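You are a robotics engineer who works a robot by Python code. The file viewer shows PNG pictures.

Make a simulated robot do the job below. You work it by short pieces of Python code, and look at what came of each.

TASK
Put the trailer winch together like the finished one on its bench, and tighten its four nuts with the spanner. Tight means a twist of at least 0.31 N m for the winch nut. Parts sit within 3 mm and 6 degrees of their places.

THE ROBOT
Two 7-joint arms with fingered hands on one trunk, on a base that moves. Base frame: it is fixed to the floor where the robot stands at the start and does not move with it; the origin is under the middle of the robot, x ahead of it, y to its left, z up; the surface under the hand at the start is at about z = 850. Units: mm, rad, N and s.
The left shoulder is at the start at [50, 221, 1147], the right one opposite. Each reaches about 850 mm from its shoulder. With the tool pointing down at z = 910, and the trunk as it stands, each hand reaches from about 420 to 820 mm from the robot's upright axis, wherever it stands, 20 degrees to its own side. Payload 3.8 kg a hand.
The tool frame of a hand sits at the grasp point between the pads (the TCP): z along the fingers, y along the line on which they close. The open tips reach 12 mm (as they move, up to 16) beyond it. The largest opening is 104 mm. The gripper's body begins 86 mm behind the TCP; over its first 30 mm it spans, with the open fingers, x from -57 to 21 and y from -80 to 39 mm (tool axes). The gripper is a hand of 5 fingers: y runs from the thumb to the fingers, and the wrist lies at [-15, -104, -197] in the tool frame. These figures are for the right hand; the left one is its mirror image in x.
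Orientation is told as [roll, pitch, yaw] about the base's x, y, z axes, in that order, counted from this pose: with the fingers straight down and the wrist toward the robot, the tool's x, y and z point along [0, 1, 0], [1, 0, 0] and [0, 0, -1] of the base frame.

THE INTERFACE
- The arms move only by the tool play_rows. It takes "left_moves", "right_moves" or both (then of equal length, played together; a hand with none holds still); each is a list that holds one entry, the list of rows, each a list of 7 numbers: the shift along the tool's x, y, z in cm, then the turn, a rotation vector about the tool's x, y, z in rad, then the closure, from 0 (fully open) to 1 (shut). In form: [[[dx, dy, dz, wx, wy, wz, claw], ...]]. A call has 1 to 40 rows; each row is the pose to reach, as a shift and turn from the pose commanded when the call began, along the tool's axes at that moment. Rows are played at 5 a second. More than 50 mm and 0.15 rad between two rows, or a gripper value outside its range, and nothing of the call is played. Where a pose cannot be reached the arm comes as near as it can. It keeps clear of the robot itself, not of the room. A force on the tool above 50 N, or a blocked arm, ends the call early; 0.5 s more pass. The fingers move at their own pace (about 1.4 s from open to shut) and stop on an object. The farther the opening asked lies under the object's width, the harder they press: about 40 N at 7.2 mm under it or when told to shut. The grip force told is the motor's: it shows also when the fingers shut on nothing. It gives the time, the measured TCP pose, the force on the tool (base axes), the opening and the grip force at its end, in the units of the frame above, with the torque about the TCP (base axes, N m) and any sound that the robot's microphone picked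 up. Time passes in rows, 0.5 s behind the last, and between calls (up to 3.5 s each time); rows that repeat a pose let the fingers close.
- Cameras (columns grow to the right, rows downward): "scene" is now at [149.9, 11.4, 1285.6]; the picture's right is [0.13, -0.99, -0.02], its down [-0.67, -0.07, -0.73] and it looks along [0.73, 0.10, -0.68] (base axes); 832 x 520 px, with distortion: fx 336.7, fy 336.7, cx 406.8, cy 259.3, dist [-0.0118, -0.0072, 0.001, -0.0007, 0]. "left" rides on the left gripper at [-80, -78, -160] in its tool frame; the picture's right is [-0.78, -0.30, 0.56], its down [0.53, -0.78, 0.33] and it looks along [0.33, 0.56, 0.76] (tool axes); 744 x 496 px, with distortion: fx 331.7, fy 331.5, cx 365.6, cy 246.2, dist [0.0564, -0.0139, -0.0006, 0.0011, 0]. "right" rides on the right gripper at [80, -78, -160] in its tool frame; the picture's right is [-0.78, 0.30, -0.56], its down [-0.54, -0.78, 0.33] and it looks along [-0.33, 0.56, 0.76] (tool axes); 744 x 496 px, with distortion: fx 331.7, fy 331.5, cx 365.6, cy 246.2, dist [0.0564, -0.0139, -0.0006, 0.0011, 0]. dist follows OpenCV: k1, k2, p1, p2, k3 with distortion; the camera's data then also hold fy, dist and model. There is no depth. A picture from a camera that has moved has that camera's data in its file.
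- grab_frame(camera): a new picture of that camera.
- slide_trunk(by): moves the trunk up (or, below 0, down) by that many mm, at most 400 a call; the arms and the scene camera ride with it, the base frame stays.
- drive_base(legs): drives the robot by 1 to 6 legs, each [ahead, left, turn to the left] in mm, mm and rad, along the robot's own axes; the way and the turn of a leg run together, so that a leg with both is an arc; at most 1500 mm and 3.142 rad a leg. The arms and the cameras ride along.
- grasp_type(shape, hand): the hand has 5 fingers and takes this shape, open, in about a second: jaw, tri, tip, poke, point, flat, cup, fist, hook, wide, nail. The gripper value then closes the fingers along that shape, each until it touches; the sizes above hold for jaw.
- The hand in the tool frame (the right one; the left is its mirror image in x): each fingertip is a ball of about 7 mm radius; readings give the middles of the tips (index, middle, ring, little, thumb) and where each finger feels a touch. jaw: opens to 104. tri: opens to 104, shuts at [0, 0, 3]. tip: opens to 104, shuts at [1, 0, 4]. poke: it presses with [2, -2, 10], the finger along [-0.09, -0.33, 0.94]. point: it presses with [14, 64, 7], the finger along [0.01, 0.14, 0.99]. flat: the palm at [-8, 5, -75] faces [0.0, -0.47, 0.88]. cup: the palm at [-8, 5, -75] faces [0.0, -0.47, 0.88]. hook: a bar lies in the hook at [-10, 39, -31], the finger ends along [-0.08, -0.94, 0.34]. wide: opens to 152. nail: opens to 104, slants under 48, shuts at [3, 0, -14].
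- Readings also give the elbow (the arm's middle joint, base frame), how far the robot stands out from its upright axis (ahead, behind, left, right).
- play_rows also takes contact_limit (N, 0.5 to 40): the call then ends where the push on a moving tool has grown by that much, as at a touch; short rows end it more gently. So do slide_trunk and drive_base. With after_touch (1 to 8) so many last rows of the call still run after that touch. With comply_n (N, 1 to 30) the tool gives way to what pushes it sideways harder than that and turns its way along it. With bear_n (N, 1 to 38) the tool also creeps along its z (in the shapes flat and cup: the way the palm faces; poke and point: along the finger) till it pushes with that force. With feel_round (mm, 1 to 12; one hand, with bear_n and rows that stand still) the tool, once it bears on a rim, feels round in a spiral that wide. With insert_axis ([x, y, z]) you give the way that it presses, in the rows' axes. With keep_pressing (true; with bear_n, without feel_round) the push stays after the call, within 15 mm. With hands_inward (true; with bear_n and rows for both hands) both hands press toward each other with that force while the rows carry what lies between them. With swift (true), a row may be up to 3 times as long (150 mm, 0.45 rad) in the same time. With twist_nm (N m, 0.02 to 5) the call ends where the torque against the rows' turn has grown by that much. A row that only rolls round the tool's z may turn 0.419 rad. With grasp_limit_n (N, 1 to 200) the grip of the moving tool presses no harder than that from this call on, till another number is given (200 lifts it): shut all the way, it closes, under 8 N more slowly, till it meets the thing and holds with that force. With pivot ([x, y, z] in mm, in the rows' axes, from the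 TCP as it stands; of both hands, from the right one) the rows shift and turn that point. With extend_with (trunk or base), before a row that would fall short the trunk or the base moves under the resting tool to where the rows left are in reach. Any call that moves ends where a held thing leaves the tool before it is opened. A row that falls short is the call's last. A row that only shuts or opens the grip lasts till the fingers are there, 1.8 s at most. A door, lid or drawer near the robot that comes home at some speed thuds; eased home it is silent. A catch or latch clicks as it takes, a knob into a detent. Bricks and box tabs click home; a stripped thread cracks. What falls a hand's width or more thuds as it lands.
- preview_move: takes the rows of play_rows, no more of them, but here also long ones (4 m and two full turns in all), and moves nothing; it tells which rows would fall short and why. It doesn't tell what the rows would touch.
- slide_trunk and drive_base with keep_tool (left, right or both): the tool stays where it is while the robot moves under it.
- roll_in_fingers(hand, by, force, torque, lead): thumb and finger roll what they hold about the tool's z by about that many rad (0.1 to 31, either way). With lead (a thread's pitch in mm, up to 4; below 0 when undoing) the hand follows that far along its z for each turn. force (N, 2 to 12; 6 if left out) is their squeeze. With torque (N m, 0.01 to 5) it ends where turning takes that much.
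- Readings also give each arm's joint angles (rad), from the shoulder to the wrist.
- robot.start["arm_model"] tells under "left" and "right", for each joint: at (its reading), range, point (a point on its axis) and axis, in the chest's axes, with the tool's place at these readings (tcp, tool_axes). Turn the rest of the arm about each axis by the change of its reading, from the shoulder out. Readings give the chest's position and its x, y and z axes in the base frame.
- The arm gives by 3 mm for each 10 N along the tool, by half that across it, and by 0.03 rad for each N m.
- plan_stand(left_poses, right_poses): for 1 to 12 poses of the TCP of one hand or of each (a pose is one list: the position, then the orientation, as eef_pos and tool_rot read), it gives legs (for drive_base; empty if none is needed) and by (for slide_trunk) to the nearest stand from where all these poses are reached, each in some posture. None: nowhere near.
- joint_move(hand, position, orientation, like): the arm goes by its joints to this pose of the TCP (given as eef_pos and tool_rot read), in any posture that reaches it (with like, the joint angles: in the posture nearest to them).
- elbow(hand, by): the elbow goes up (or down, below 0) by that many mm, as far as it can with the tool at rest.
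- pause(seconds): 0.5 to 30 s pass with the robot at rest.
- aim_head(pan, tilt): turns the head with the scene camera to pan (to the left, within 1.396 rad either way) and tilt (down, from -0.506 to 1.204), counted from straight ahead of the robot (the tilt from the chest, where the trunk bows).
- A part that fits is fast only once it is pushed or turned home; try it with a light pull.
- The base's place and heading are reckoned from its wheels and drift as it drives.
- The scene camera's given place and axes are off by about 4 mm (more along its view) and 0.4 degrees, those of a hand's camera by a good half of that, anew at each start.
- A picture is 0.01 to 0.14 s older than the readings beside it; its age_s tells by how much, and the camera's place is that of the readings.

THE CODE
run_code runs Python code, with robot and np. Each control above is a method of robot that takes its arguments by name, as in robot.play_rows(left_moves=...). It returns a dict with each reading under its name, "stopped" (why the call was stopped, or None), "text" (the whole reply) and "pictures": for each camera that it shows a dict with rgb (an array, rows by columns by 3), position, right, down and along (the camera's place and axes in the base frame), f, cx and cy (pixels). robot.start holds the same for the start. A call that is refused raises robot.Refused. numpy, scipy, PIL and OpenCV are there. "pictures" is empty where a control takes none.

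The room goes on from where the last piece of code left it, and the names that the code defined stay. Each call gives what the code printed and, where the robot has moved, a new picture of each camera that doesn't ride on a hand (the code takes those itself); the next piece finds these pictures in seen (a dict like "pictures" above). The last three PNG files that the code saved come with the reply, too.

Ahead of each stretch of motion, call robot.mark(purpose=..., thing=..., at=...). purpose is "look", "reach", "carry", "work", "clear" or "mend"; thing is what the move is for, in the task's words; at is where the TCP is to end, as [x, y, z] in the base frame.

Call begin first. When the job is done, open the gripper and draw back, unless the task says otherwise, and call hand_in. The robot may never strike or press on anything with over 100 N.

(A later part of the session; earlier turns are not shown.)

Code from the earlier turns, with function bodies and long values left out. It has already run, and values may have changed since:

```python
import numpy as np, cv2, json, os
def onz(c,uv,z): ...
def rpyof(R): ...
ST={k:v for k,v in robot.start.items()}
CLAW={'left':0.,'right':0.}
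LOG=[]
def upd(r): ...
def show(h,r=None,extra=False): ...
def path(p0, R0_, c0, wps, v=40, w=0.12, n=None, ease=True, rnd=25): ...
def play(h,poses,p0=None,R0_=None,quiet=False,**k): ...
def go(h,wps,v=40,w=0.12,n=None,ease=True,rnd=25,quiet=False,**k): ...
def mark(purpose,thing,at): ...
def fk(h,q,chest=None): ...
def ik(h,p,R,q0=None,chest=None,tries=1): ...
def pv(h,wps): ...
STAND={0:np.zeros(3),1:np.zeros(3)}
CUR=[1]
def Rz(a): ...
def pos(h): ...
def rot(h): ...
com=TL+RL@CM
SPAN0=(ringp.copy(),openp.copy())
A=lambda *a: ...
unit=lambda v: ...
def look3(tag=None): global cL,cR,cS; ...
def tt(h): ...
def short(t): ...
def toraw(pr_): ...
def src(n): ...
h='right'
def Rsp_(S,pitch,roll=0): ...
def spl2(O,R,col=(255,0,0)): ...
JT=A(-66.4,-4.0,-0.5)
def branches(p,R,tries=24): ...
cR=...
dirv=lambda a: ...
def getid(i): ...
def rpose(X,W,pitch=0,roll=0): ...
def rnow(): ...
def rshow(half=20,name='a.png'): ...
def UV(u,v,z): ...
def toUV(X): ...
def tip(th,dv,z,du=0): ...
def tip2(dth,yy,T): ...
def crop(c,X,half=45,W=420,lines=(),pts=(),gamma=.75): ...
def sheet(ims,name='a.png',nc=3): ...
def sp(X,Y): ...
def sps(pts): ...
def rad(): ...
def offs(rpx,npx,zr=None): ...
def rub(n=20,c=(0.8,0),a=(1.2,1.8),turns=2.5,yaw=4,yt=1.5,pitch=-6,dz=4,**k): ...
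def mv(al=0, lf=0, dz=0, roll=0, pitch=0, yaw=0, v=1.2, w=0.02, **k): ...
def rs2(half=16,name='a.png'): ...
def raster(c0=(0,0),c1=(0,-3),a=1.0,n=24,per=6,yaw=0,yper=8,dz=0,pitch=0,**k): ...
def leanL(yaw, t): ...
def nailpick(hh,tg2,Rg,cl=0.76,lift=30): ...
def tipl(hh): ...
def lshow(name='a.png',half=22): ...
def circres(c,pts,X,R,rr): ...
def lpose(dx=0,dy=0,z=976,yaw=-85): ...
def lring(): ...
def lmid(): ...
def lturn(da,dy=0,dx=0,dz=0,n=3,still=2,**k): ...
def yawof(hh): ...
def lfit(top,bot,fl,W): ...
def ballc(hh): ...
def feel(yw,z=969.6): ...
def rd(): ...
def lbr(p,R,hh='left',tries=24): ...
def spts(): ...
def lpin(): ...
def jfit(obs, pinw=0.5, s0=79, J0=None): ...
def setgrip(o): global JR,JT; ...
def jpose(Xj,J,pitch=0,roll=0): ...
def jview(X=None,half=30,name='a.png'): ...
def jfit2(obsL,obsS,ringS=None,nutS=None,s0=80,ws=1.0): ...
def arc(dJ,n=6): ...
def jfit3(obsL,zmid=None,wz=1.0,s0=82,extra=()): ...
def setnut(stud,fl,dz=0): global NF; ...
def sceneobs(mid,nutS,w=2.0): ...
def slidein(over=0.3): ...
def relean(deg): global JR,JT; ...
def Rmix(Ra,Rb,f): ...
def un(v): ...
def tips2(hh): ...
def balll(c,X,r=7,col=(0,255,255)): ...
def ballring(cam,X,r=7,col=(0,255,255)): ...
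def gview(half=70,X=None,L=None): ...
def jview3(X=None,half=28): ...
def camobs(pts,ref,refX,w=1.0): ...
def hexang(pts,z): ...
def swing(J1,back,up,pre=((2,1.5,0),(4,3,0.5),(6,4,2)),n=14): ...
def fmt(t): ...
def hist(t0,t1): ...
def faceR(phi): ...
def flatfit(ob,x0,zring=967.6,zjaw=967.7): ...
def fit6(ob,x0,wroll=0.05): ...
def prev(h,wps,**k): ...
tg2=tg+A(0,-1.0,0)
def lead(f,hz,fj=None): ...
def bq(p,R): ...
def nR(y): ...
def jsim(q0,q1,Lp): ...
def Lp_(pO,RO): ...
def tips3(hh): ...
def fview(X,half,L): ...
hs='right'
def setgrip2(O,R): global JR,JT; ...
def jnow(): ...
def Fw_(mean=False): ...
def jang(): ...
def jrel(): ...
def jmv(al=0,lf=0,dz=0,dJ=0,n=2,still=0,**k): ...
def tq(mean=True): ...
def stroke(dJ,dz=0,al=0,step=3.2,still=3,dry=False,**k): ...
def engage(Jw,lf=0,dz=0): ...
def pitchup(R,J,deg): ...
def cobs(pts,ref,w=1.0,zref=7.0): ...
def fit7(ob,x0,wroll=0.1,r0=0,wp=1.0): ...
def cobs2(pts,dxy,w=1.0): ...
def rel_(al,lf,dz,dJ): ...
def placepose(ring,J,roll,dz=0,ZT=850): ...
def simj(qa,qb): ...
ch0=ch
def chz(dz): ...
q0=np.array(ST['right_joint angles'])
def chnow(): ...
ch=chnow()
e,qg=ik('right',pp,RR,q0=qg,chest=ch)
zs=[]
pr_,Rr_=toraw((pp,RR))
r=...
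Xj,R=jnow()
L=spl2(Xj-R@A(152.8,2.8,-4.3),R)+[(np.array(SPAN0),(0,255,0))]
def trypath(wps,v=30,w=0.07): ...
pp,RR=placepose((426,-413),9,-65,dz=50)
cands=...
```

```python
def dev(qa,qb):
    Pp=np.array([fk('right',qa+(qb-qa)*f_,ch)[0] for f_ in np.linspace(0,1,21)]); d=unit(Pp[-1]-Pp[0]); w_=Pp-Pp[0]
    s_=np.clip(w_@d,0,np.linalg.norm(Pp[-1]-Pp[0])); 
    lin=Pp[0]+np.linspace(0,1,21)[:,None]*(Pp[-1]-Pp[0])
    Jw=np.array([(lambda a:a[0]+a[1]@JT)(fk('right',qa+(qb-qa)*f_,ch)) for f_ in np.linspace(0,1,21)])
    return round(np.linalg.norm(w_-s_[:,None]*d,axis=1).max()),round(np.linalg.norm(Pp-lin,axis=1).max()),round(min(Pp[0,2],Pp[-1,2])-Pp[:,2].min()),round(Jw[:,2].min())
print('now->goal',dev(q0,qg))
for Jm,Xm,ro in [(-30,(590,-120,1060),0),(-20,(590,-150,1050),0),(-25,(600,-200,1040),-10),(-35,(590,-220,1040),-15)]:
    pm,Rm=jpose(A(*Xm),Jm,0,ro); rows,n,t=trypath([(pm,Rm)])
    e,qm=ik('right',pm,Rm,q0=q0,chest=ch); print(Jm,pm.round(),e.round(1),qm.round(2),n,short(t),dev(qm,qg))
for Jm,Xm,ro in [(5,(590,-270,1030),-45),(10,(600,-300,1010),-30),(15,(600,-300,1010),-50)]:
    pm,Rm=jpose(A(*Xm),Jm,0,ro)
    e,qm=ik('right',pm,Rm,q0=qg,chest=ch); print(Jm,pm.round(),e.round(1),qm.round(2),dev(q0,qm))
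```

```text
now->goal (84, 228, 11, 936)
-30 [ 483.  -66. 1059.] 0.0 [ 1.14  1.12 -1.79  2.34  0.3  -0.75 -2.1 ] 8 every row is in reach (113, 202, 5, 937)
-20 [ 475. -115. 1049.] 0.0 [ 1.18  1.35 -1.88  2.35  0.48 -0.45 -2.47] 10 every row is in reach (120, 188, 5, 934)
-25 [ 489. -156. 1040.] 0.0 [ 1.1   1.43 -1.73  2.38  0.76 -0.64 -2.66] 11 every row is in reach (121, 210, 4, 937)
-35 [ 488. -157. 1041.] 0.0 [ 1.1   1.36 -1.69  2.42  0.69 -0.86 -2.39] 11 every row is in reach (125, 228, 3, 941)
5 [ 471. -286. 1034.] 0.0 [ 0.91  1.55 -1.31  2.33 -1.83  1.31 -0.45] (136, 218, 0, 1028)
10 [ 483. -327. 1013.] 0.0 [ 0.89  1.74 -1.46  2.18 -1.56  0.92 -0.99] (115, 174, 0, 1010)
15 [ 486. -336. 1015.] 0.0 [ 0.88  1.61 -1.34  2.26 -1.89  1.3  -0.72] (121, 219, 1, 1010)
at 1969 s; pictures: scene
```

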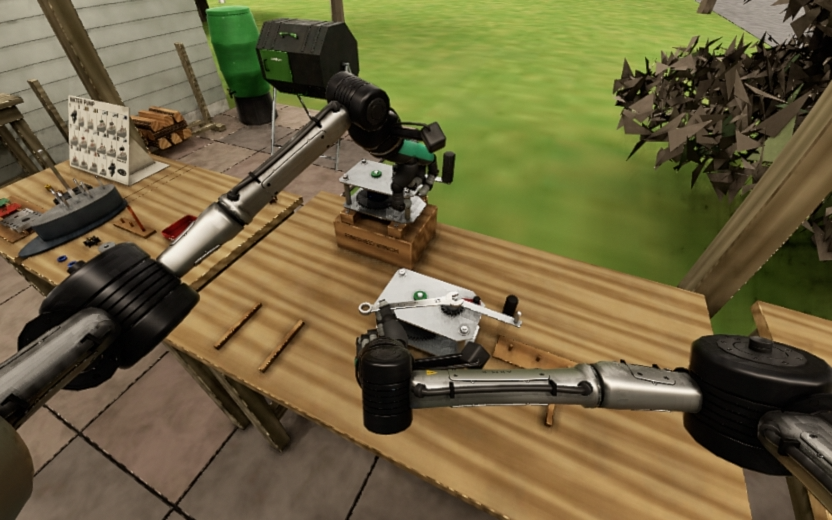

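```python
pm,Rm=jpose(A(590,-320,1000),12,0,-27)
e,qm=ik('right',pm,Rm,q0=qg,chest=ch); print(pm.round(),e,qm.round(2),dev(q0,qm))
Jw=np.array([(lambda a:a[0]+a[1]@JT)(fk('right',q0+(qm-q0)*f_,ch)) for f_ in np.linspace(0,1,11)]); print(Jw.round().tolist())
pr_,Rr_=toraw((pm,Rm))
try:
    r=upd(robot.joint_move(hand='right',position=[float(x) for x in pr_],orientation=[float(x) for x in rpyof(Rr_)],like=[float(x) for x in qm]))
    show('right',r); print(ST['right_joint angles'],tt(hs))
    look3()
    Xj,R=jnow(); L=spl2(Xj-R@A(152.8,2.8,-4.3),R)+[(np.array(SPAN0),(0,255,0))]
    sheet([crop(cS,pos(hs)+A(40,0,-50),150,900,L),crop(cR,pos(hs)+A(40,0,-20),130,900,L)],'a.png',2)
except robot.Refused as e_: print('refused',e_)
```

```text
[ 474. -351. 1002.] 0.0010566858252830356 [ 0.92  1.79 -1.55  2.14 -1.45  0.85 -1.2 ] (112, 166, 0, 1000)
[[525.0, -0.0, 1077.0], [570.0, -2.0, 1081.0], [608.0, -7.0, 1094.0], [635.0, -17.0, 1110.0], [650.0, -30.0, 1123.0], [653.0, -47.0, 1128.0], [647.0, -72.0, 1120.0], [635.0, -107.0, 1099.0], [621.0, -157.0, 1067.0], [606.0, -228.0, 1030.0], [590.0, -320.0, 1000.0]]
refused it found no way there; nothing moved
at 1969 s; pictures: scene
```

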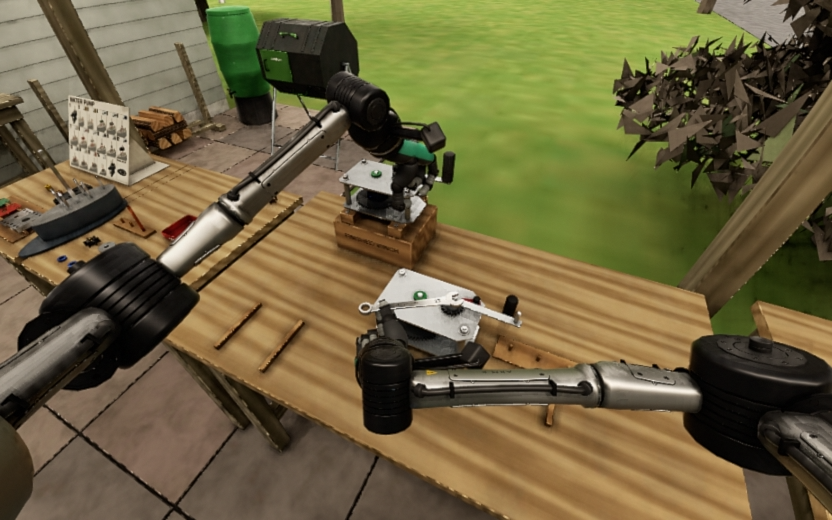

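```python
for Jm,Xm,ro in [(-20,(620,-280,1060),0),(-25,(640,-320,1050),5),(-15,(620,-250,1060),8),(-30,(620,-330,1040),0),(-30,(620,-400,1040),5),(-20,(600,-360,1040),12)]:
    pm,Rm=jpose(A(*Xm),Jm,0,ro); rows,n,t=trypath([(pm,Rm)])
    qq=q0
    for a,b,c in rows: e,qq=ik('right',a,b,q0=qq,chest=ch)
    print(Jm,pm.round(),round(e,1),qq.round(2),n,short(t)[:150],dev(qq,qg))
```

```text
-20 [ 505. -245. 1059.] 0.0 [-0.11  1.9  -0.74  2.31  0.71  0.06 -2.69] 14 every row is in reach (151, 164, 3, 928)
-25 [ 529. -275. 1049.] 0.0 [ 0.56  1.79 -1.41  2.21  0.17  0.12 -2.26] 15 every row is in reach (150, 152, 5, 926)
-15 [ 503. -225. 1058.] 0.0 [ 0.06  1.74 -0.9   2.22  0.19  0.17 -2.33] 13 every row is in reach (137, 143, 5, 926)
-30 [ 513. -276. 1039.] 0.0 [ 0.65  1.8  -1.51  2.31  0.46 -0.07 -2.51] 15 every row is in reach (159, 174, 4, 928)
-30 [ 513. -346. 1039.] 0.0 [ 1.26  1.99 -2.12  2.18 -0.4   0.25 -1.85] 17 every row is in reach (111, 112, 5, 928)
-20 [ 485. -325. 1038.] 0.0 [ 0.42  1.85 -1.51  2.11 -2.54 -0.49  0.28] 16 every row is in reach (57, 57, 14, 955)
at 1969 s; pictures: scene
```

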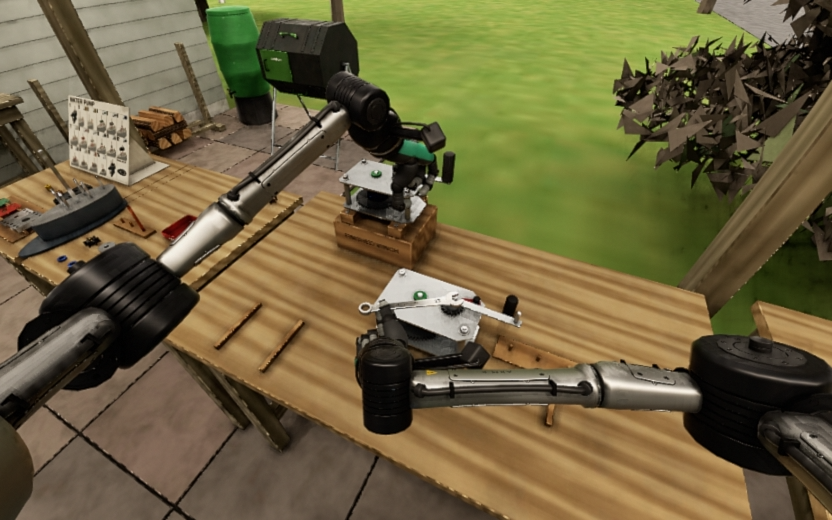

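```python
pp,RR=placepose((426,-413),9,-65,dz=40)
res={}
for i,(Jm,Xm,ro) in enumerate([(-20,(620,-280,1060),0),(-25,(640,-320,1050),5),(-15,(620,-250,1060),8),(-30,(620,-330,1040),0),(-30,(620,-400,1040),5),(-20,(600,-360,1040),12),(-20,(600,-360,1040),4),(-10,(600,-340,1030),3),(-25,(590,-400,1020),0)]):
    for j,mid in enumerate([None,(10,(595,-370,980),-20)]):
        wp=[jpose(A(*Xm),Jm,0,ro)]+([jpose(A(*mid[1]),mid[0],0,mid[2])] if mid else [])+[(pp,RR)]
        rows,n,t=trypath(wp,v=32,w=0.08); res[i,j]=rows
        print(i,j,n,short(t)[:170])
```

```text
0 0 28 every row is in reach
0 1 31 every row is in reach
1 0 31 every row is in reach
1 1 33 every row is in reach
2 0 29 every row is in reach
2 1 30 every row is in reach
3 0 30 every row is in reach
3 1 34 every row is in reach
4 0 33 every row is in reach
4 1 36 every row is in reach
5 0 33 every row is in reach
5 1 35 every row is in reach
6 0 32 every row is in reach
6 1 34 every row is in reach
7 0 31 every row is in reach
7 1 32 every row is in reach
8 0 32 every row is in reach
8 1 35 every row is in reach
at 1969 s; pictures: scene
```

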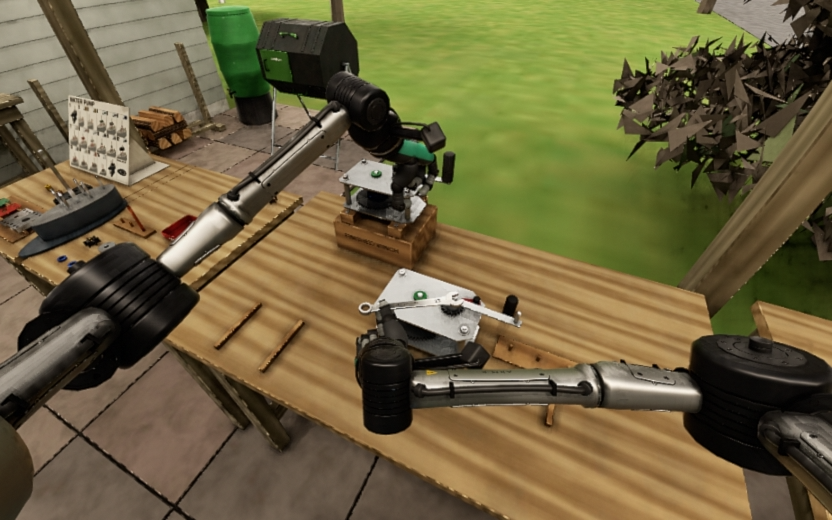

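```python
rows,n,t=trypath([jpose(A(612,-320,1048),-20,0,3),(pp,RR)],v=30,w=0.075); print(n,short(t))
if short(t).startswith('every'):
    mark('carry','spanner',placepose((426,-413),9,-65)[0])
    r=play(hs,rows); print(ST['right_joint angles'],tt(hs))
    look3()
    Xj,R=jnow(); L=spl2(Xj-R@A(152.8,2.8,-4.3),R)+[(np.array(SPAN0),(0,255,0))]
    sheet([crop(cS,pos(hs)+A(40,0,-20),130,900,L),crop(cR,pos(hs)+A(50,0,-10),110,900,L)],'a.png',2)
```

```text
32 every row is in reach
right t 1976.0 pos [481.3, -404.7, 908.2] rot [ -0.9  16.8 -78.3] F [-0.1, 0.8, 0.5] T [-0.01, 0.0, 0.0] w 0.1 g 10.9 stopped None
   | right joints allow a turn about the tool's z of: [0.175, -3.142]
   | heard: thud
[-1.098, 2.543, -0.161, 2.162, 0.983, -0.545, -2.871] [9.8, 1.1, 3.5] [-8.7, -0.2, 4.5] [0.0, -4.5, 4.5]
at 1976 s; pictures: scene, a.png
```

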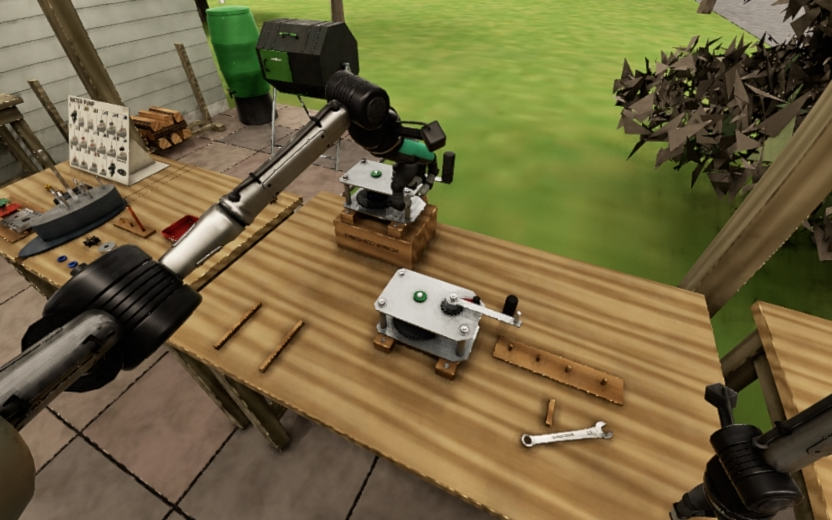

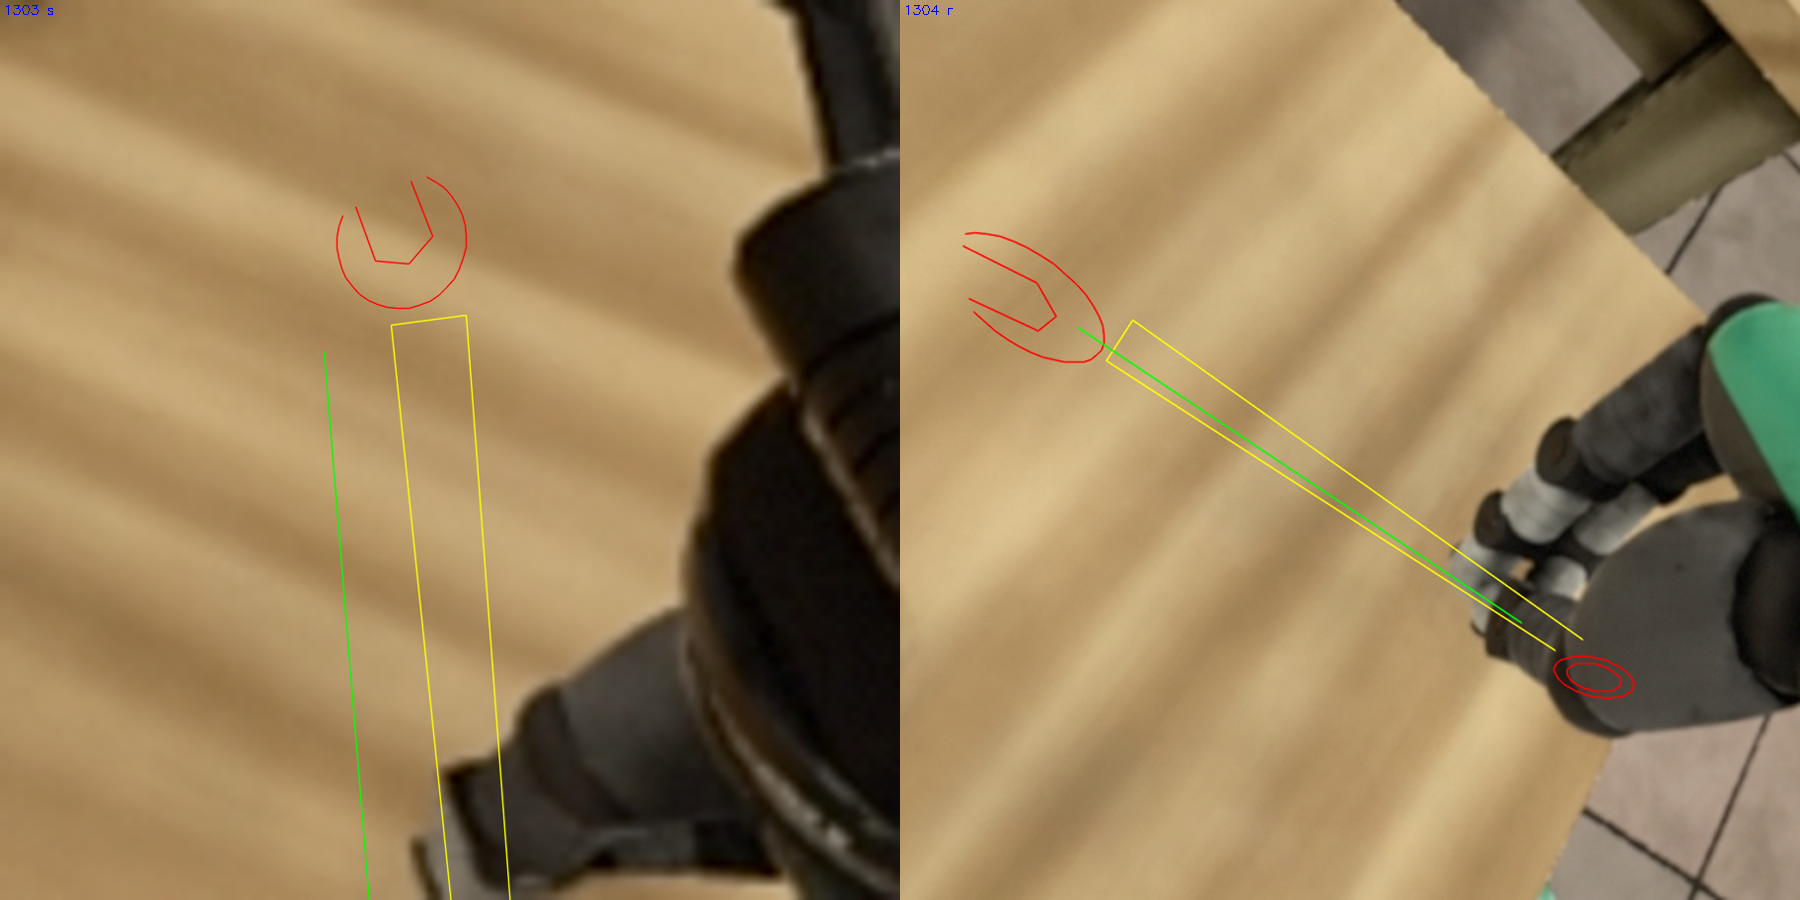

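```python
print(r['text'][:1500])
Xs=onz(cS,(566,436),855); print(Xs)
sheet([crop(cS,Xs,120,900,[(np.array([[540,-215.5,850],[540,-215.5,860]]),(0,255,0))]),crop(cS,A(580,0,950),130,900)],'a.png',2)
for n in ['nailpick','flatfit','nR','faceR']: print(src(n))
```

```text
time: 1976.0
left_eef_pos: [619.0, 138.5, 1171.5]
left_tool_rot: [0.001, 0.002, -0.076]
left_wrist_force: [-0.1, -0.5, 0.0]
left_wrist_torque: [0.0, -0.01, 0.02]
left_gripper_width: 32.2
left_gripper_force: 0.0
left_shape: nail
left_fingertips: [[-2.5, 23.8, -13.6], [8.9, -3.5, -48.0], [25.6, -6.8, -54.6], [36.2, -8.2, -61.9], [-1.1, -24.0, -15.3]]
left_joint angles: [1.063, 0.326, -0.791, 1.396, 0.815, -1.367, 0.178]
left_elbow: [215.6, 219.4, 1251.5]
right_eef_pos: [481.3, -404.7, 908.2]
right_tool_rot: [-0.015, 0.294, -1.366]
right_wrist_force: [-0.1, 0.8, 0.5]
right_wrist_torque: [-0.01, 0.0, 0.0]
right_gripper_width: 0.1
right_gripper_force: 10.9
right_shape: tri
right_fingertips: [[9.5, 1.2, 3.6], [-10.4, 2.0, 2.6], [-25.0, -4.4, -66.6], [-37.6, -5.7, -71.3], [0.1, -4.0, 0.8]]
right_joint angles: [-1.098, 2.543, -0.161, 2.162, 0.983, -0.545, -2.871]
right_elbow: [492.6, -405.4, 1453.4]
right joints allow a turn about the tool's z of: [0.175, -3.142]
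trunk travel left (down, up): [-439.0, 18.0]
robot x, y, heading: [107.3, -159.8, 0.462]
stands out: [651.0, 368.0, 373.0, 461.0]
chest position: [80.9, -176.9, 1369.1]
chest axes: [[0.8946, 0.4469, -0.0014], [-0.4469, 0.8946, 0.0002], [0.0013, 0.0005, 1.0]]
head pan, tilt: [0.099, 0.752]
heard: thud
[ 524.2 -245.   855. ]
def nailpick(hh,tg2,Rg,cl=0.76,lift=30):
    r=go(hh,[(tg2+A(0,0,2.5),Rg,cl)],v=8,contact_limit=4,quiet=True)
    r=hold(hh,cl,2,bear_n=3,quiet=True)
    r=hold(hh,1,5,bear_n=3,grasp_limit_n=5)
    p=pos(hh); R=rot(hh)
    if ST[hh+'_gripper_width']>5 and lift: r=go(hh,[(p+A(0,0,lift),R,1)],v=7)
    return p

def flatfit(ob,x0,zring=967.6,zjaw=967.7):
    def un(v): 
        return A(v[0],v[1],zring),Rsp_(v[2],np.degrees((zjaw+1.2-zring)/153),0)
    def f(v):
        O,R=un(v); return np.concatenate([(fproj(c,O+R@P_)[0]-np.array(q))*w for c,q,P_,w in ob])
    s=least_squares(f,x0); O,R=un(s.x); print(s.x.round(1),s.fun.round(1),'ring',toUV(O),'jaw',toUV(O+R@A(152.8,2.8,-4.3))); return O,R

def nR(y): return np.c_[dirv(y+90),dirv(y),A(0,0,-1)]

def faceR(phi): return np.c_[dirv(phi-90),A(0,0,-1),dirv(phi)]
at 1976 s; pictures: a.png
```

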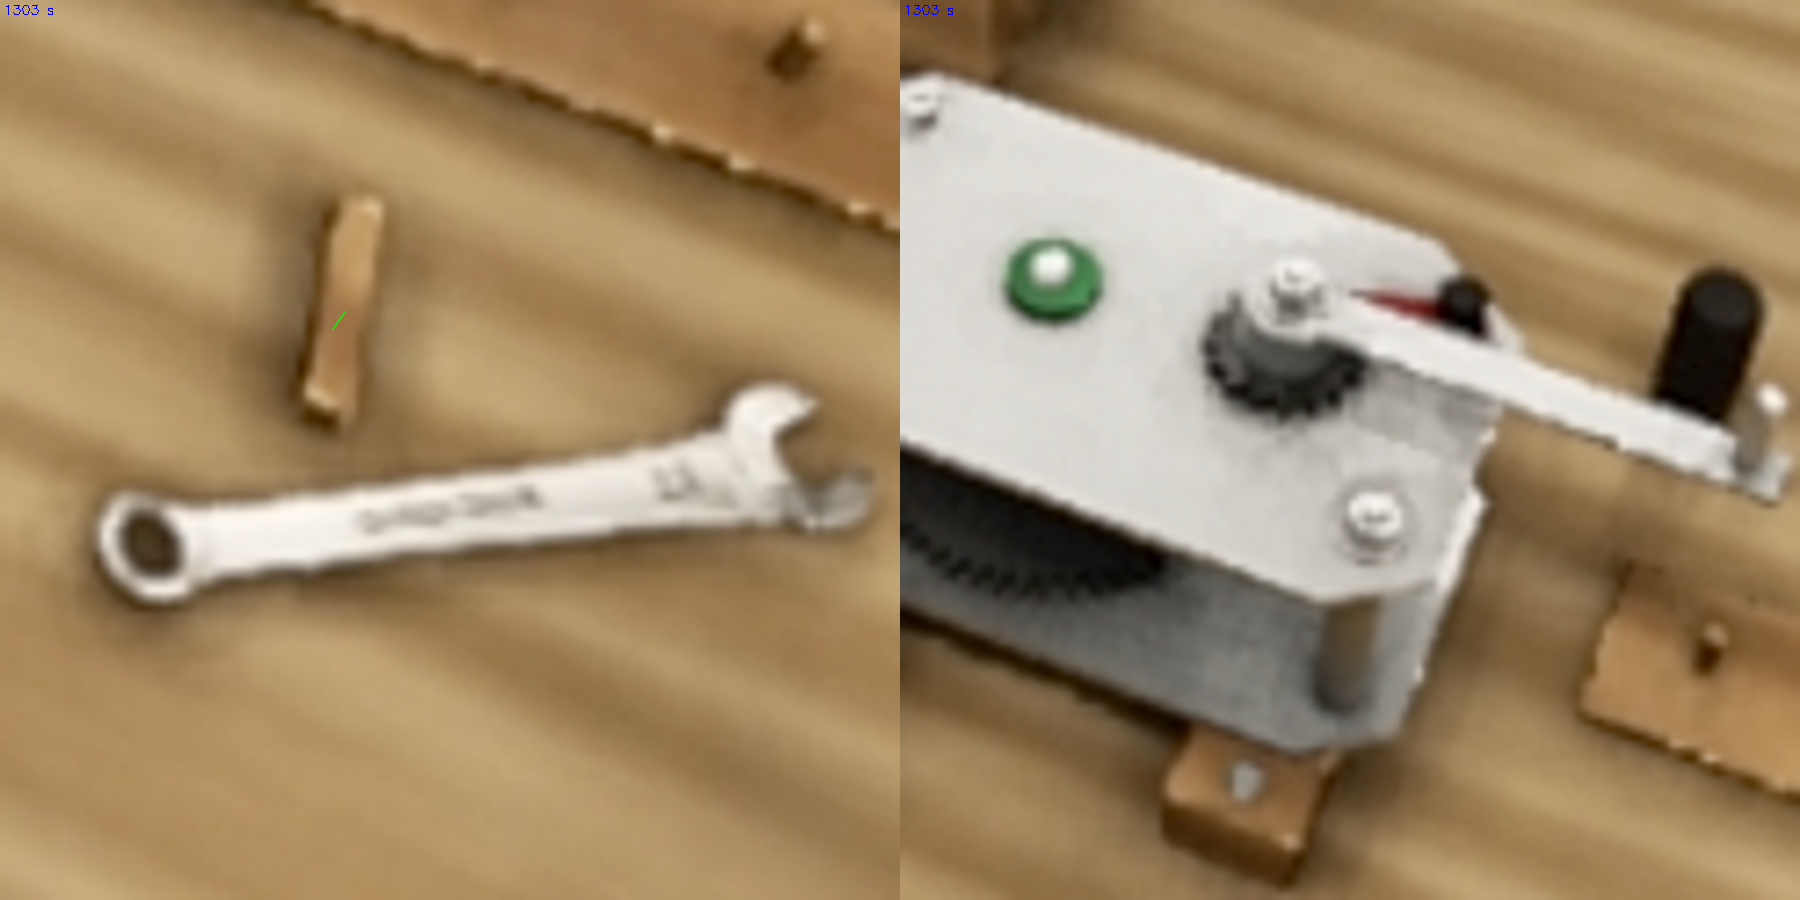

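```python
Or=onz(*sp(150,545),858); Oj=onz(*sp(805,452),856.5); Jsp=np.degrees(np.arctan2(*(Oj-Or)[1::-1])); print(Or.round(1),Oj.round(1),Jsp,np.linalg.norm(Oj-Or))
print('block ends',onz(*sp(355,205),860).round(1),onz(*sp(325,400),860).round(1))
mid=Or+84*dirv(Jsp); tg=A(mid[0],mid[1],900); Rg=nR(Jsp+90)
rows=path(pos(h),rot(h),0,[(A(490,-340,935),nR(-30),0.3),(tg,Rg,0.7)],35,0.13); print(len(rows),short(pv(h,[(a,b) for a,b,c in rows])))
rows2=path(tg,Rg,1,[(A(508,-410,880),nR(99),1)],20,0.08); print(short(pv(h,[(a,b) for a,b,c in rows[::2]+rows2])))
```

```text
[ 469.6 -193.6  858. ] [ 563.9 -310.3  856.5] -51.06880616474795 150.05745398906168
block ends [ 565.5 -211.   860. ] [ 518.1 -216.9  860. ]
19 right : row 6, 7, 8, 9, 10, 11, 12, 13, 14, 15, 16, 17, 18, 19 (row 6: joint 1, 2, 7 at its end (1 is at the shoulder); short by 13.0 mm and 0.122 rad; another posture of the arm reaches the last pose)
right : row 4, 5, 6, 7, 8, 9, 10, 11, 12, 13, 14, 15, 16, 17, 18, 19, 20, 21, 22, 23, 24, 25, 26 (row 4: joint 1, 2, 7 at its end (1 is at the shoulder); short by 25.0 mm and 0.244 rad; another posture of the arm reaches the last pose)
at 1976 s; pictures: scene
```

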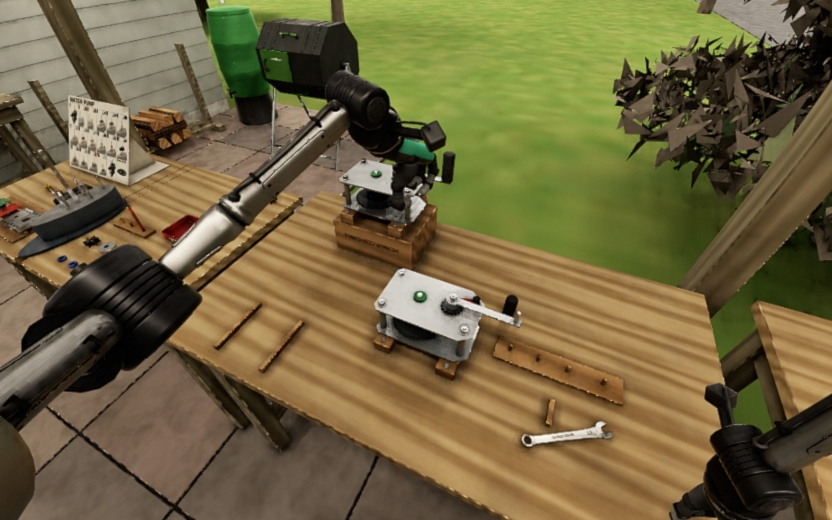

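```python
ch=chnow(); q0=np.array(ST['right_joint angles'])
tg=A(mid[0],mid[1],935)
br=branches(tg,Rg,40)
for k,q in br.items():
    qq=q; ok=[]
    for a,b,c in path(tg,Rg,1,[(tg-A(0,0,80),Rg,1),(A(508,-410,856),nR(99),1)],40,0.2): e,qq=ik('right',a,b,q0=qq,chest=ch); ok.append(e)
    e,qe=ik('right',A(716,-65,905),nR(40),q0=q,chest=ch)
    print(k,q.round(2),'end',qq.round(2),round(max(ok),1),'grip',round(e,1),qe.round(2),dev(q0,q))
```

```text
+nN [-0.42  0.95 -0.14  2.14 -2.64  0.83 -2.72] end [ 1.32  1.2  -2.57  1.36 -2.86 -0.67 -2.67] 47.2 grip 0.0 [ 0.92  0.52 -1.25  1.04 -2.29  0.65 -2.75] (119, 136, 0, 906)
-pP [ 0.72  1.42 -1.48  2.14  0.29 -0.61  1.15] end [ 1.27  1.39 -2.27  1.52 -0.4   0.62  1.  ] 0.0 grip 0.0 [ 1.01  0.54 -1.43  1.04  0.93 -0.59  0.47] (180, 221, 0, 879)
-0P [-0.19  1.27 -0.49  2.14  0.42 -0.69  0.82] end [-0.26  1.3  -0.45  1.52  2.15 -0.81 -1.8 ] 0.0 grip 0.0 [ 0.69  0.4  -0.76  1.04  0.63 -0.79  0.15] (94, 125, 0, 878)
-pN [-1.11  2.28  0.09  2.14 -0.24 -0.59  2.28] end [-1.15  2.24 -0.29  1.8  -2.07 -0.58  3.  ] 55.8 grip 126.4 [-1.15  2.57  0.38  1.67  0.42 -0.22  1.91] (60, 64, 0, 870)
+0P [-1.1   2.41  0.02  2.14  2.82  0.63 -0.66] end [-1.15  1.9   0.    1.66  0.07  0.52  0.68] 55.8 grip 130.1 [-1.15  2.57  0.31  1.64  2.86  0.17 -0.53] (56, 56, 4, 881)
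at 1976 s; pictures: none, as the robot has not moved
```

```python
e,qt=ik('right',tg,Rg,q0=A(0.3,1.35,-1.0,2.14,0.38,-0.65,1.0),chest=ch); print(qt.round(2),dev(q0,qt))
for f_ in np.linspace(0,1,9):
    p_,R_,x_=fk('right',q0+(qt-q0)*f_,ch); print(p_.round(),R_[:,2].round(2),min((p_+R_@A(*v_))[2] for v_ in [(0,65,10),(0,-68,10),(-58,40,-20),(80,-78,-160)]).round())
mark('mend','spanner',A(mid[0],mid[1],854))
r=upd(robot.grasp_type(shape='nail',hand='right')); CLAW[h]=0
pr_,Rr_=toraw((tg,Rg))
try:
    r=upd(robot.joint_move(hand='right',position=[float(x) for x in pr_],orientation=[float(x) for x in rpyof(Rr_)],like=[float(x) for x in qt]))
    show('right',r); print(ST['right_joint angles'])
    look3()
    L=spl2(A(Or[0],Or[1],858.6),Rsp_(Jsp,-0.6))
    sheet([crop(cS,A(mid[0],mid[1],870),110,900,L),crop(cR,A(mid[0],mid[1],860),100,900,L)],'a.png',2)
except robot.Refused as e_: print('refused',e_)
```

```text
[ 0.27  1.39 -1.01  2.14  0.34 -0.63  1.04] (141, 180, 0, 880)
[ 460. -415.  907.] [-0.07  0.28 -0.96] 879.0
[ 514. -447.  936.] [ 0.35  0.29 -0.89] 902.0
[ 543. -479.  958.] [ 0.66  0.13 -0.74] 913.0
[ 552. -501.  967.] [ 0.78 -0.13 -0.61] 911.0
[ 546. -504.  962.] [ 0.73 -0.38 -0.57] 903.0
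[ 535. -480.  946.] [ 0.55 -0.53 -0.64] 894.0
[ 526. -427.  929.] [ 0.34 -0.51 -0.79] 891.0
[ 522. -351.  923.] [ 0.14 -0.31 -0.94] 901.0
[ 522. -259.  935.] [ 0. -0. -1.] 925.0
right t 1981.3 pos [542.6, -248.7, 934.6] rot [-0.2  0.1 39.8] F [0.1, -0.5, 0.1] T [0.02, 0.02, -0.02] w 98.6 g 0.1 stopped None
[0.202, 1.382, -0.939, 2.143, 0.349, -0.639, 1.012]
at 1981 s; pictures: scene, a.png
```

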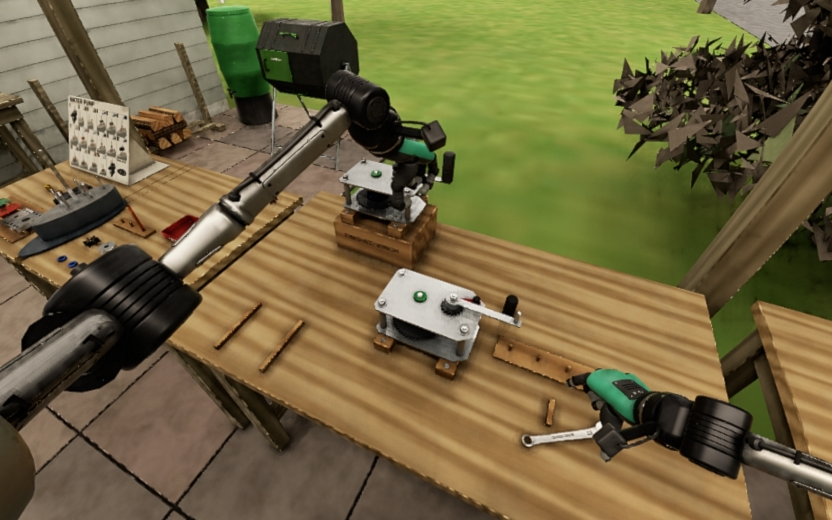

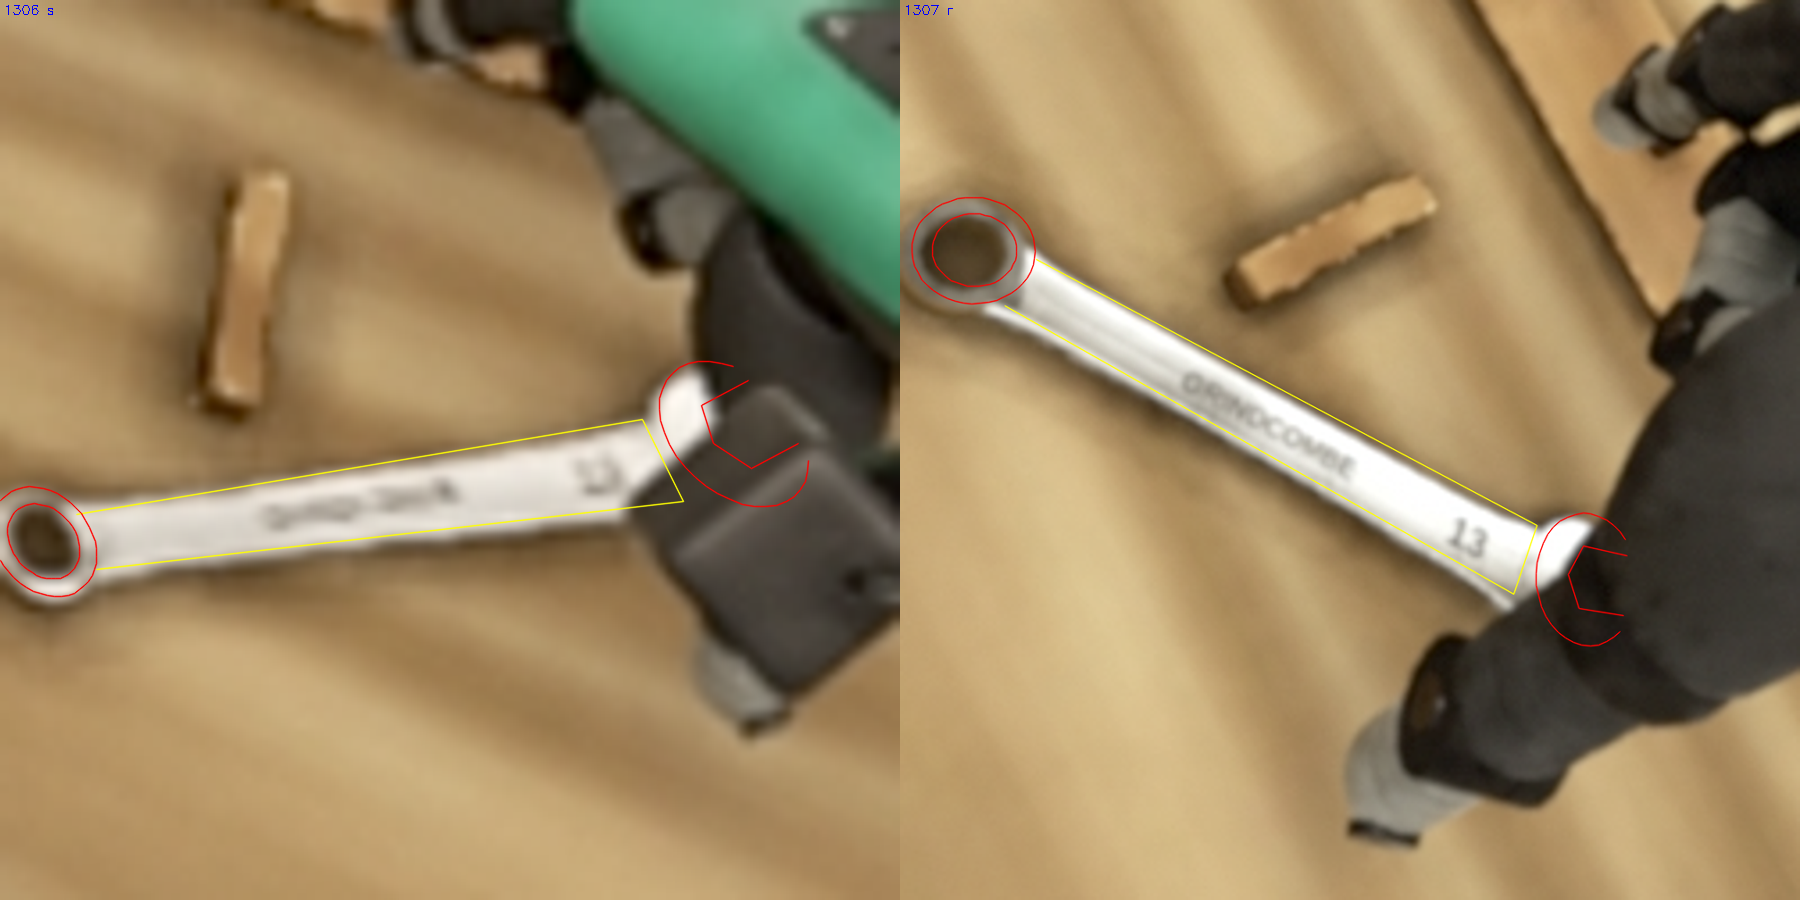

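```python
print(tg2 if 'tg2' in globals() else None)
print(type(LOG),len(LOG)); print(LOG[-1] if not isinstance(LOG[-1],dict) else list(LOG[-1].keys())[:40])
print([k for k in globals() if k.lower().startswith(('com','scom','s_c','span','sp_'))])
```

```text
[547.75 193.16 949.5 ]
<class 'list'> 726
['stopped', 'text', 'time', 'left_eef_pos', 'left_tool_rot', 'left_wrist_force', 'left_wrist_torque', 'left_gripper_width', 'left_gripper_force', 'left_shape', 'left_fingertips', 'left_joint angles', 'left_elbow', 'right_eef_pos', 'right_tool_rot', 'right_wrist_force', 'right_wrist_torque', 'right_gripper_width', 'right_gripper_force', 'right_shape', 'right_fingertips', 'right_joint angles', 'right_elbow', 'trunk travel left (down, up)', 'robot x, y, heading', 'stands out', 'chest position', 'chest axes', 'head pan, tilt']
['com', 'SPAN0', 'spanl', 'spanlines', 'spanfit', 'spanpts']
at 1981 s; pictures: none, as the robot has not moved
```

```python
print(com)
for i,l in enumerate(LOG):
    for hh in ('left','right'):
        if l.get(hh+'_shape')=='nail' and l[hh+'_eef_pos'][2]<856 and l[hh+'_eef_pos'][2]>830 and i>330:
            print(i,l['time'],hh,l[hh+'_eef_pos'],l[hh+'_gripper_width'],l[hh+'_gripper_force'],l[hh+'_fingertips'][0],l[hh+'_fingertips'][4],l[hh+'_wrist_force'])
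```

```text
[384.72 455.27 871.62]
335 873.0 right [480.4, -228.0, 842.9] 24.9 0.1 [1.7, 20.0, -13.6] [2.6, -19.8, -15.2] [-0.2, 0.0, 2.1]
336 875.7 right [480.1, -228.8, 843.3] 11.0 7.2 [2.8, 10.7, -14.3] [3.3, -14.3, -15.6] [-0.1, 0.0, 2.1]
344 897.7 left [377.9, 58.9, 841.8] 31.4 0.0 [-1.7, 21.4, -13.9] [-2.4, -22.0, -14.8] [0.7, 0.3, 1.1]
345 900.7 left [376.6, 57.6, 843.8] 14.3 10.6 [-3.1, 14.1, -14.0] [-2.7, -15.6, -14.7] [0.0, 0.2, 0.0]
346 905.1 left [373.2, 65.9, 843.6] 14.1 10.1 [-3.1, 14.1, -14.0] [-2.7, -15.6, -14.7] [-0.2, 0.2, -0.2]
347 907.2 left [391.8, 78.0, 850.1] 13.3 10.6 [-2.9, 14.1, -13.3] [-1.2, -16.1, -15.3] [-0.6, -0.1, 0.0]
348 913.0 left [508.8, 90.9, 850.4] 13.7 9.8 [-3.3, 12.9, -13.6] [-4.4, -16.2, -15.1] [-1.3, 0.2, -0.4]
350 919.0 left [362.8, 53.8, 846.0] 13.6 9.7 [-3.3, 12.9, -13.6] [-3.4, -15.9, -15.2] [0.1, -0.5, -0.7]
353 926.2 right [618.6, -200.5, 849.7] 14.8 0.1 [2.9, 14.6, -13.2] [2.7, -16.7, -15.5] [0.8, 0.7, 0.6]
354 927.9 right [618.4, -200.5, 849.8] 8.7 7.6 [3.6, 11.6, -13.2] [3.1, -14.1, -15.1] [0.1, 0.4, -0.8]
355 929.7 right [615.1, -200.3, 851.1] 14.0 0.0 [3.5, 14.5, -12.9] [2.4, -15.8, -14.1] [-0.5, 0.0, 0.0]
356 930.7 right [613.9, -200.1, 845.4] 14.0 0.0 [3.0, 13.6, -13.5] [2.4, -15.8, -14.1] [-0.8, -1.3, 0.8]
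357 932.2 right [613.9, -200.2, 845.1] 10.8 2.7 [3.0, 11.7, -14.4] [3.0, -13.0, -15.1] [-0.4, 0.3, 1.0]
358 932.9 right [613.9, -200.1, 845.1] 10.7 3.8 [3.0, 11.7, -14.4] [3.0, -13.0, -15.1] [-0.4, 0.8, 1.0]
369 1061.8 right [538.4, -340.9, 851.7] 14.8 0.0 [3.4, 15.6, -13.8] [2.7, -15.2, -14.5] [-0.5, -0.3, 1.7]
370 1064.0 right [538.4, -342.8, 851.2] 0.7 4.8 [4.4, 7.2, -15.1] [3.2, -5.3, -15.7] [-0.6, 0.0, 0.5]
371 1065.4 right [537.3, -347.7, 853.0] 17.3 0.1 [3.6, 16.3, -13.5] [2.6, -17.0, -15.4] [0.1, 1.2, 0.1]
372 1066.7 right [537.1, -347.4, 844.5] 17.7 0.0 [3.6, 16.3, -13.5] [2.6, -17.0, -15.4] [-1.4, 0.2, -0.4]
373 1068.6 right [537.3, -347.2, 844.9] 9.9 5.2 [4.0, 10.4, -12.4] [2.5, -14.2, -14.4] [-0.9, 0.0, 0.7]
380 1137.5 right [455.2, -457.5, 844.6] 20.7 0.1 [3.5, 18.1, -13.2] [2.1, -18.2, -14.0] [-0.1, 0.7, -0.3]
381 1140.0 right [456.7, -459.8, 844.5] 10.5 5.5 [4.1, 11.4, -13.6] [3.5, -13.8, -15.5] [0.4, 0.2, 2.6]
404 1242.5 right [691.3, 116.1, 851.8] 20.9 0.0 [2.8, 18.3, -14.3] [1.5, -18.0, -14.8] [0.8, -1.0, 0.3]
405 1243.5 right [691.8, 118.0, 844.8] 20.0 0.1 [3.7, 17.2, -13.9] [1.5, -18.0, -14.8] [0.1, 0.0, 0.3]
406 1245.5 right [691.7, 118.3, 845.2] 10.4 2.7 [3.2, 12.3, -14.3] [1.7, -13.9, -15.5] [0.0, -0.2, 0.6]
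407 1246.8 right [694.2, 117.5, 850.2] 0.1 0.1 [5.0, 5.7, -12.9] [2.6, -9.2, -15.2] [0.8, -0.2, -0.1]
409 1250.5 right [680.2, 122.6, 852.5] 20.4 0.0 [3.6, 18.5, -14.8] [2.3, -18.0, -14.9] [-0.1, -0.2, 0.1]
410 1251.7 right [678.4, 123.0, 842.8] 20.5 0.1 [3.6, 18.5, -14.8] [2.6, -17.9, -15.4] [-0.1, 0.6, 1.8]
411 1253.5 right [678.5, 123.2, 842.7] 15.4 3.3 [3.5, 15.1, -13.4] [3.5, -15.8, -15.0] [1.2, -0.9, 3.3]
412 1256.8 right [739.7, 117.2, 843.3] 14.3 3.5 [2.8, 13.6, -14.4] [3.5, -15.8, -15.0] [-1.1, -0.2, 0.8]
413 1258.6 right [745.4, 116.4, 844.2] 20.5 0.0 [3.3, 18.1, -14.2] [2.2, -18.5, -15.2] [-0.2, -0.1, 0.2]
414 1261.0 right [745.4, 116.8, 844.5] 0.0 3.3 [3.7, 4.3, -14.1] [2.1, -8.4, -16.2] [0.4, 0.2, 1.1]
415 1262.8 right [731.8, 119.0, 846.3] 27.7 0.0 [1.7, 21.0, -13.8] [3.5, -22.0, -15.1] [0.1, -0.2, -0.5]
416 1263.6 right [731.5, 120.9, 843.1] 28.3 0.1 [1.7, 21.0, -13.8] [1.5, -22.2, -14.5] [-0.6, 0.0, 3.9]
417 1265.7 right [731.4, 120.9, 843.1] 15.9 5.0 [3.2, 15.2, -14.2] [2.6, -15.9, -14.9] [0.3, -1.0, 3.1]
432 1370.0 right [441.8, 68.6, 846.4] 25.9 0.0 [1.3, 19.5, -14.0] [3.5, -21.3, -14.5] [-0.3, 0.4, 0.1]
433 1370.7 right [440.5, 70.1, 843.0] 25.8 0.1 [3.4, 19.9, -13.9] [3.5, -21.3, -14.5] [0.6, 0.2, 4.1]
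434 1372.3 right [440.2, 70.2, 843.0] 8.8 4.6 [2.9, 9.6, -13.9] [3.0, -12.5, -15.0] [-0.2, 0.9, 3.7]
461 1429.3 right [475.7, -73.2, 847.5] 27.3 0.1 [2.3, 21.2, -14.1] [1.8, -22.1, -15.3] [-0.3, 0.5, -0.1]
462 1430.3 right [476.4, -72.9, 844.5] 27.4 0.0 [1.7, 20.4, -13.7] [1.8, -22.1, -15.3] [-0.4, 0.3, 2.4]
463 1431.8 right [476.4, -72.7, 844.6] 9.8 4.6 [2.7, 11.4, -14.6] [3.2, -14.2, -16.0] [0.0, 0.2, 2.1]
517 1509.4 left [441.6, 159.7, 846.3] 27.8 0.1 [-2.0, 20.9, -12.4] [-2.0, -21.0, -15.2] [-0.2, 0.1, -0.1]
518 1510.3 left [442.9, 159.9, 843.7] 27.8 0.0 [-2.3, 21.2, -14.1] [-2.0, -21.0, -15.2] [0.4, -1.2, 2.5]
519 1512.0 left [442.6, 160.1, 843.9] 9.3 5.0 [-3.6, 11.0, -13.8] [-3.2, -14.4, -15.3] [0.7, -0.4, 3.1]
539 1562.5 right [424.5, 47.4, 847.5] 26.5 0.0 [1.9, 20.7, -13.5] [2.2, -20.7, -15.2] [-0.3, -0.1, 0.8]
540 1563.3 right [424.4, 47.4, 843.6] 26.8 0.0 [2.2, 20.9, -14.2] [2.2, -20.7, -15.2] [-0.9, 0.3, 0.9]
541 1566.0 right [423.9, 47.3, 844.2] 8.5 5.3 [3.7, 9.9, -13.7] [3.0, -13.5, -15.8] [0.0, -0.3, 3.5]
555 1605.2 left [392.9, 159.4, 855.4] 14.2 6.5 [-4.4, 13.1, -13.2] [-2.8, -17.1, -14.1] [-1.3, 0.1, -0.9]
556 1606.7 left [394.4, 158.9, 848.2] 14.3 6.9 [-4.4, 13.1, -13.2] [-3.5, -17.3, -15.0] [-0.4, -0.1, 1.1]
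560 1617.3 right [449.5, 97.1, 846.2] 25.1 0.0 [3.7, 19.6, -12.8] [3.2, -21.4, -14.6] [0.1, -0.6, 0.2]
561 1618.1 right [450.3, 97.3, 843.1] 25.1 0.0 [3.7, 19.6, -12.8] [3.2, -21.4, -14.6] [0.0, -0.1, 0.0]
562 1620.6 right [450.1, 97.3, 843.5] 7.4 5.3 [4.9, 10.4, -12.7] [2.7, -13.5, -15.6] [0.3, -0.8, 0.9]
618 1743.0 left [424.9, 174.1, 853.4] 26.2 4.8 [-3.7, 17.9, -13.3] [-2.4, -21.6, -14.9] [-0.8, -0.1, -0.4]
619 1744.1 left [422.8, 180.2, 845.1] 25.6 0.1 [-2.3, 20.3, -13.8] [-2.1, -19.4, -14.8] [-0.6, 0.9, 0.2]
620 1744.8 left [424.5, 180.6, 843.7] 25.6 0.1 [-2.3, 20.3, -13.8] [-2.1, -19.4, -14.8] [-0.2, 0.6, 0.4]
621 1747.2 left [424.6, 180.5, 843.4] 8.9 4.8 [-4.2, 9.8, -13.8] [-3.0, -13.2, -15.7] [-0.7, 0.4, 3.2]
623 1750.8 left [425.9, 179.6, 845.6] 7.5 5.2 [-3.3, 11.7, -12.9] [-2.5, -12.5, -16.3] [0.2, 0.7, 0.5]
624 1752.8 left [427.8, 178.9, 848.3] 22.9 0.1 [-3.1, 18.7, -14.8] [-3.2, -19.4, -15.2] [-0.5, 0.7, 0.6]
625 1753.5 left [426.3, 177.2, 844.6] 23.0 0.0 [-3.1, 18.7, -14.8] [-3.2, -19.4, -15.2] [1.1, 0.0, 0.7]
626 1754.4 left [426.7, 176.8, 843.0] 22.8 0.1 [-3.1, 18.7, -14.8] [-3.2, -19.4, -15.2] [-0.7, -0.4, 2.5]
627 1756.1 left [426.4, 177.0, 842.6] 8.3 4.7 [-4.7, 9.6, -13.5] [-3.0, -13.4, -16.7] [-0.1, -0.3, 4.4]
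at 1981 s; pictures: none, as the robot has not moved
```

```python
print('rack corners',onz(cS,(622,405),850).round(),onz(cS,(493,357),850).round())
Or2=onz(*sp(964,252),858.6); a=onz(*sp(1518,562),856); print(Or2.round(1),a.round(1),np.degrees(np.arctan2(*(a-Or2)[1::-1])))
Jsp=np.degrees(np.arctan2(*(a-Or2)[1::-1])); Rg=nR(Jsp+90)
pin=Or2+84*dirv(Jsp); tg2=A(pin[0],pin[1],843.5)+3*dirv(Jsp)
mark('reach','spanner',tg2)
r=go(h,[(tg2+A(0,0,45),Rg,0.7),(tg2+A(0,0,10),Rg,0.76)],v=18,quiet=True); print(pos(h).round(1),tg2.round(1),ST['right_gripper_width'])
look3(); sheet([crop(cS,A(pin[0],pin[1],860),50,900),crop(cR,A(pin[0],pin[1],856),45,900)],'a.png',2)
```

```text
rack corners [ 644. -326.  850.] [609. -70. 850.]
[ 467.7 -193.5  858.6] [ 550.7 -297.8  856. ] -51.499630974045466
[ 520.6 -261.8  853.3] [ 521.9 -261.6  843.5] 27.2
at 1983 s; pictures: scene, a.png
```

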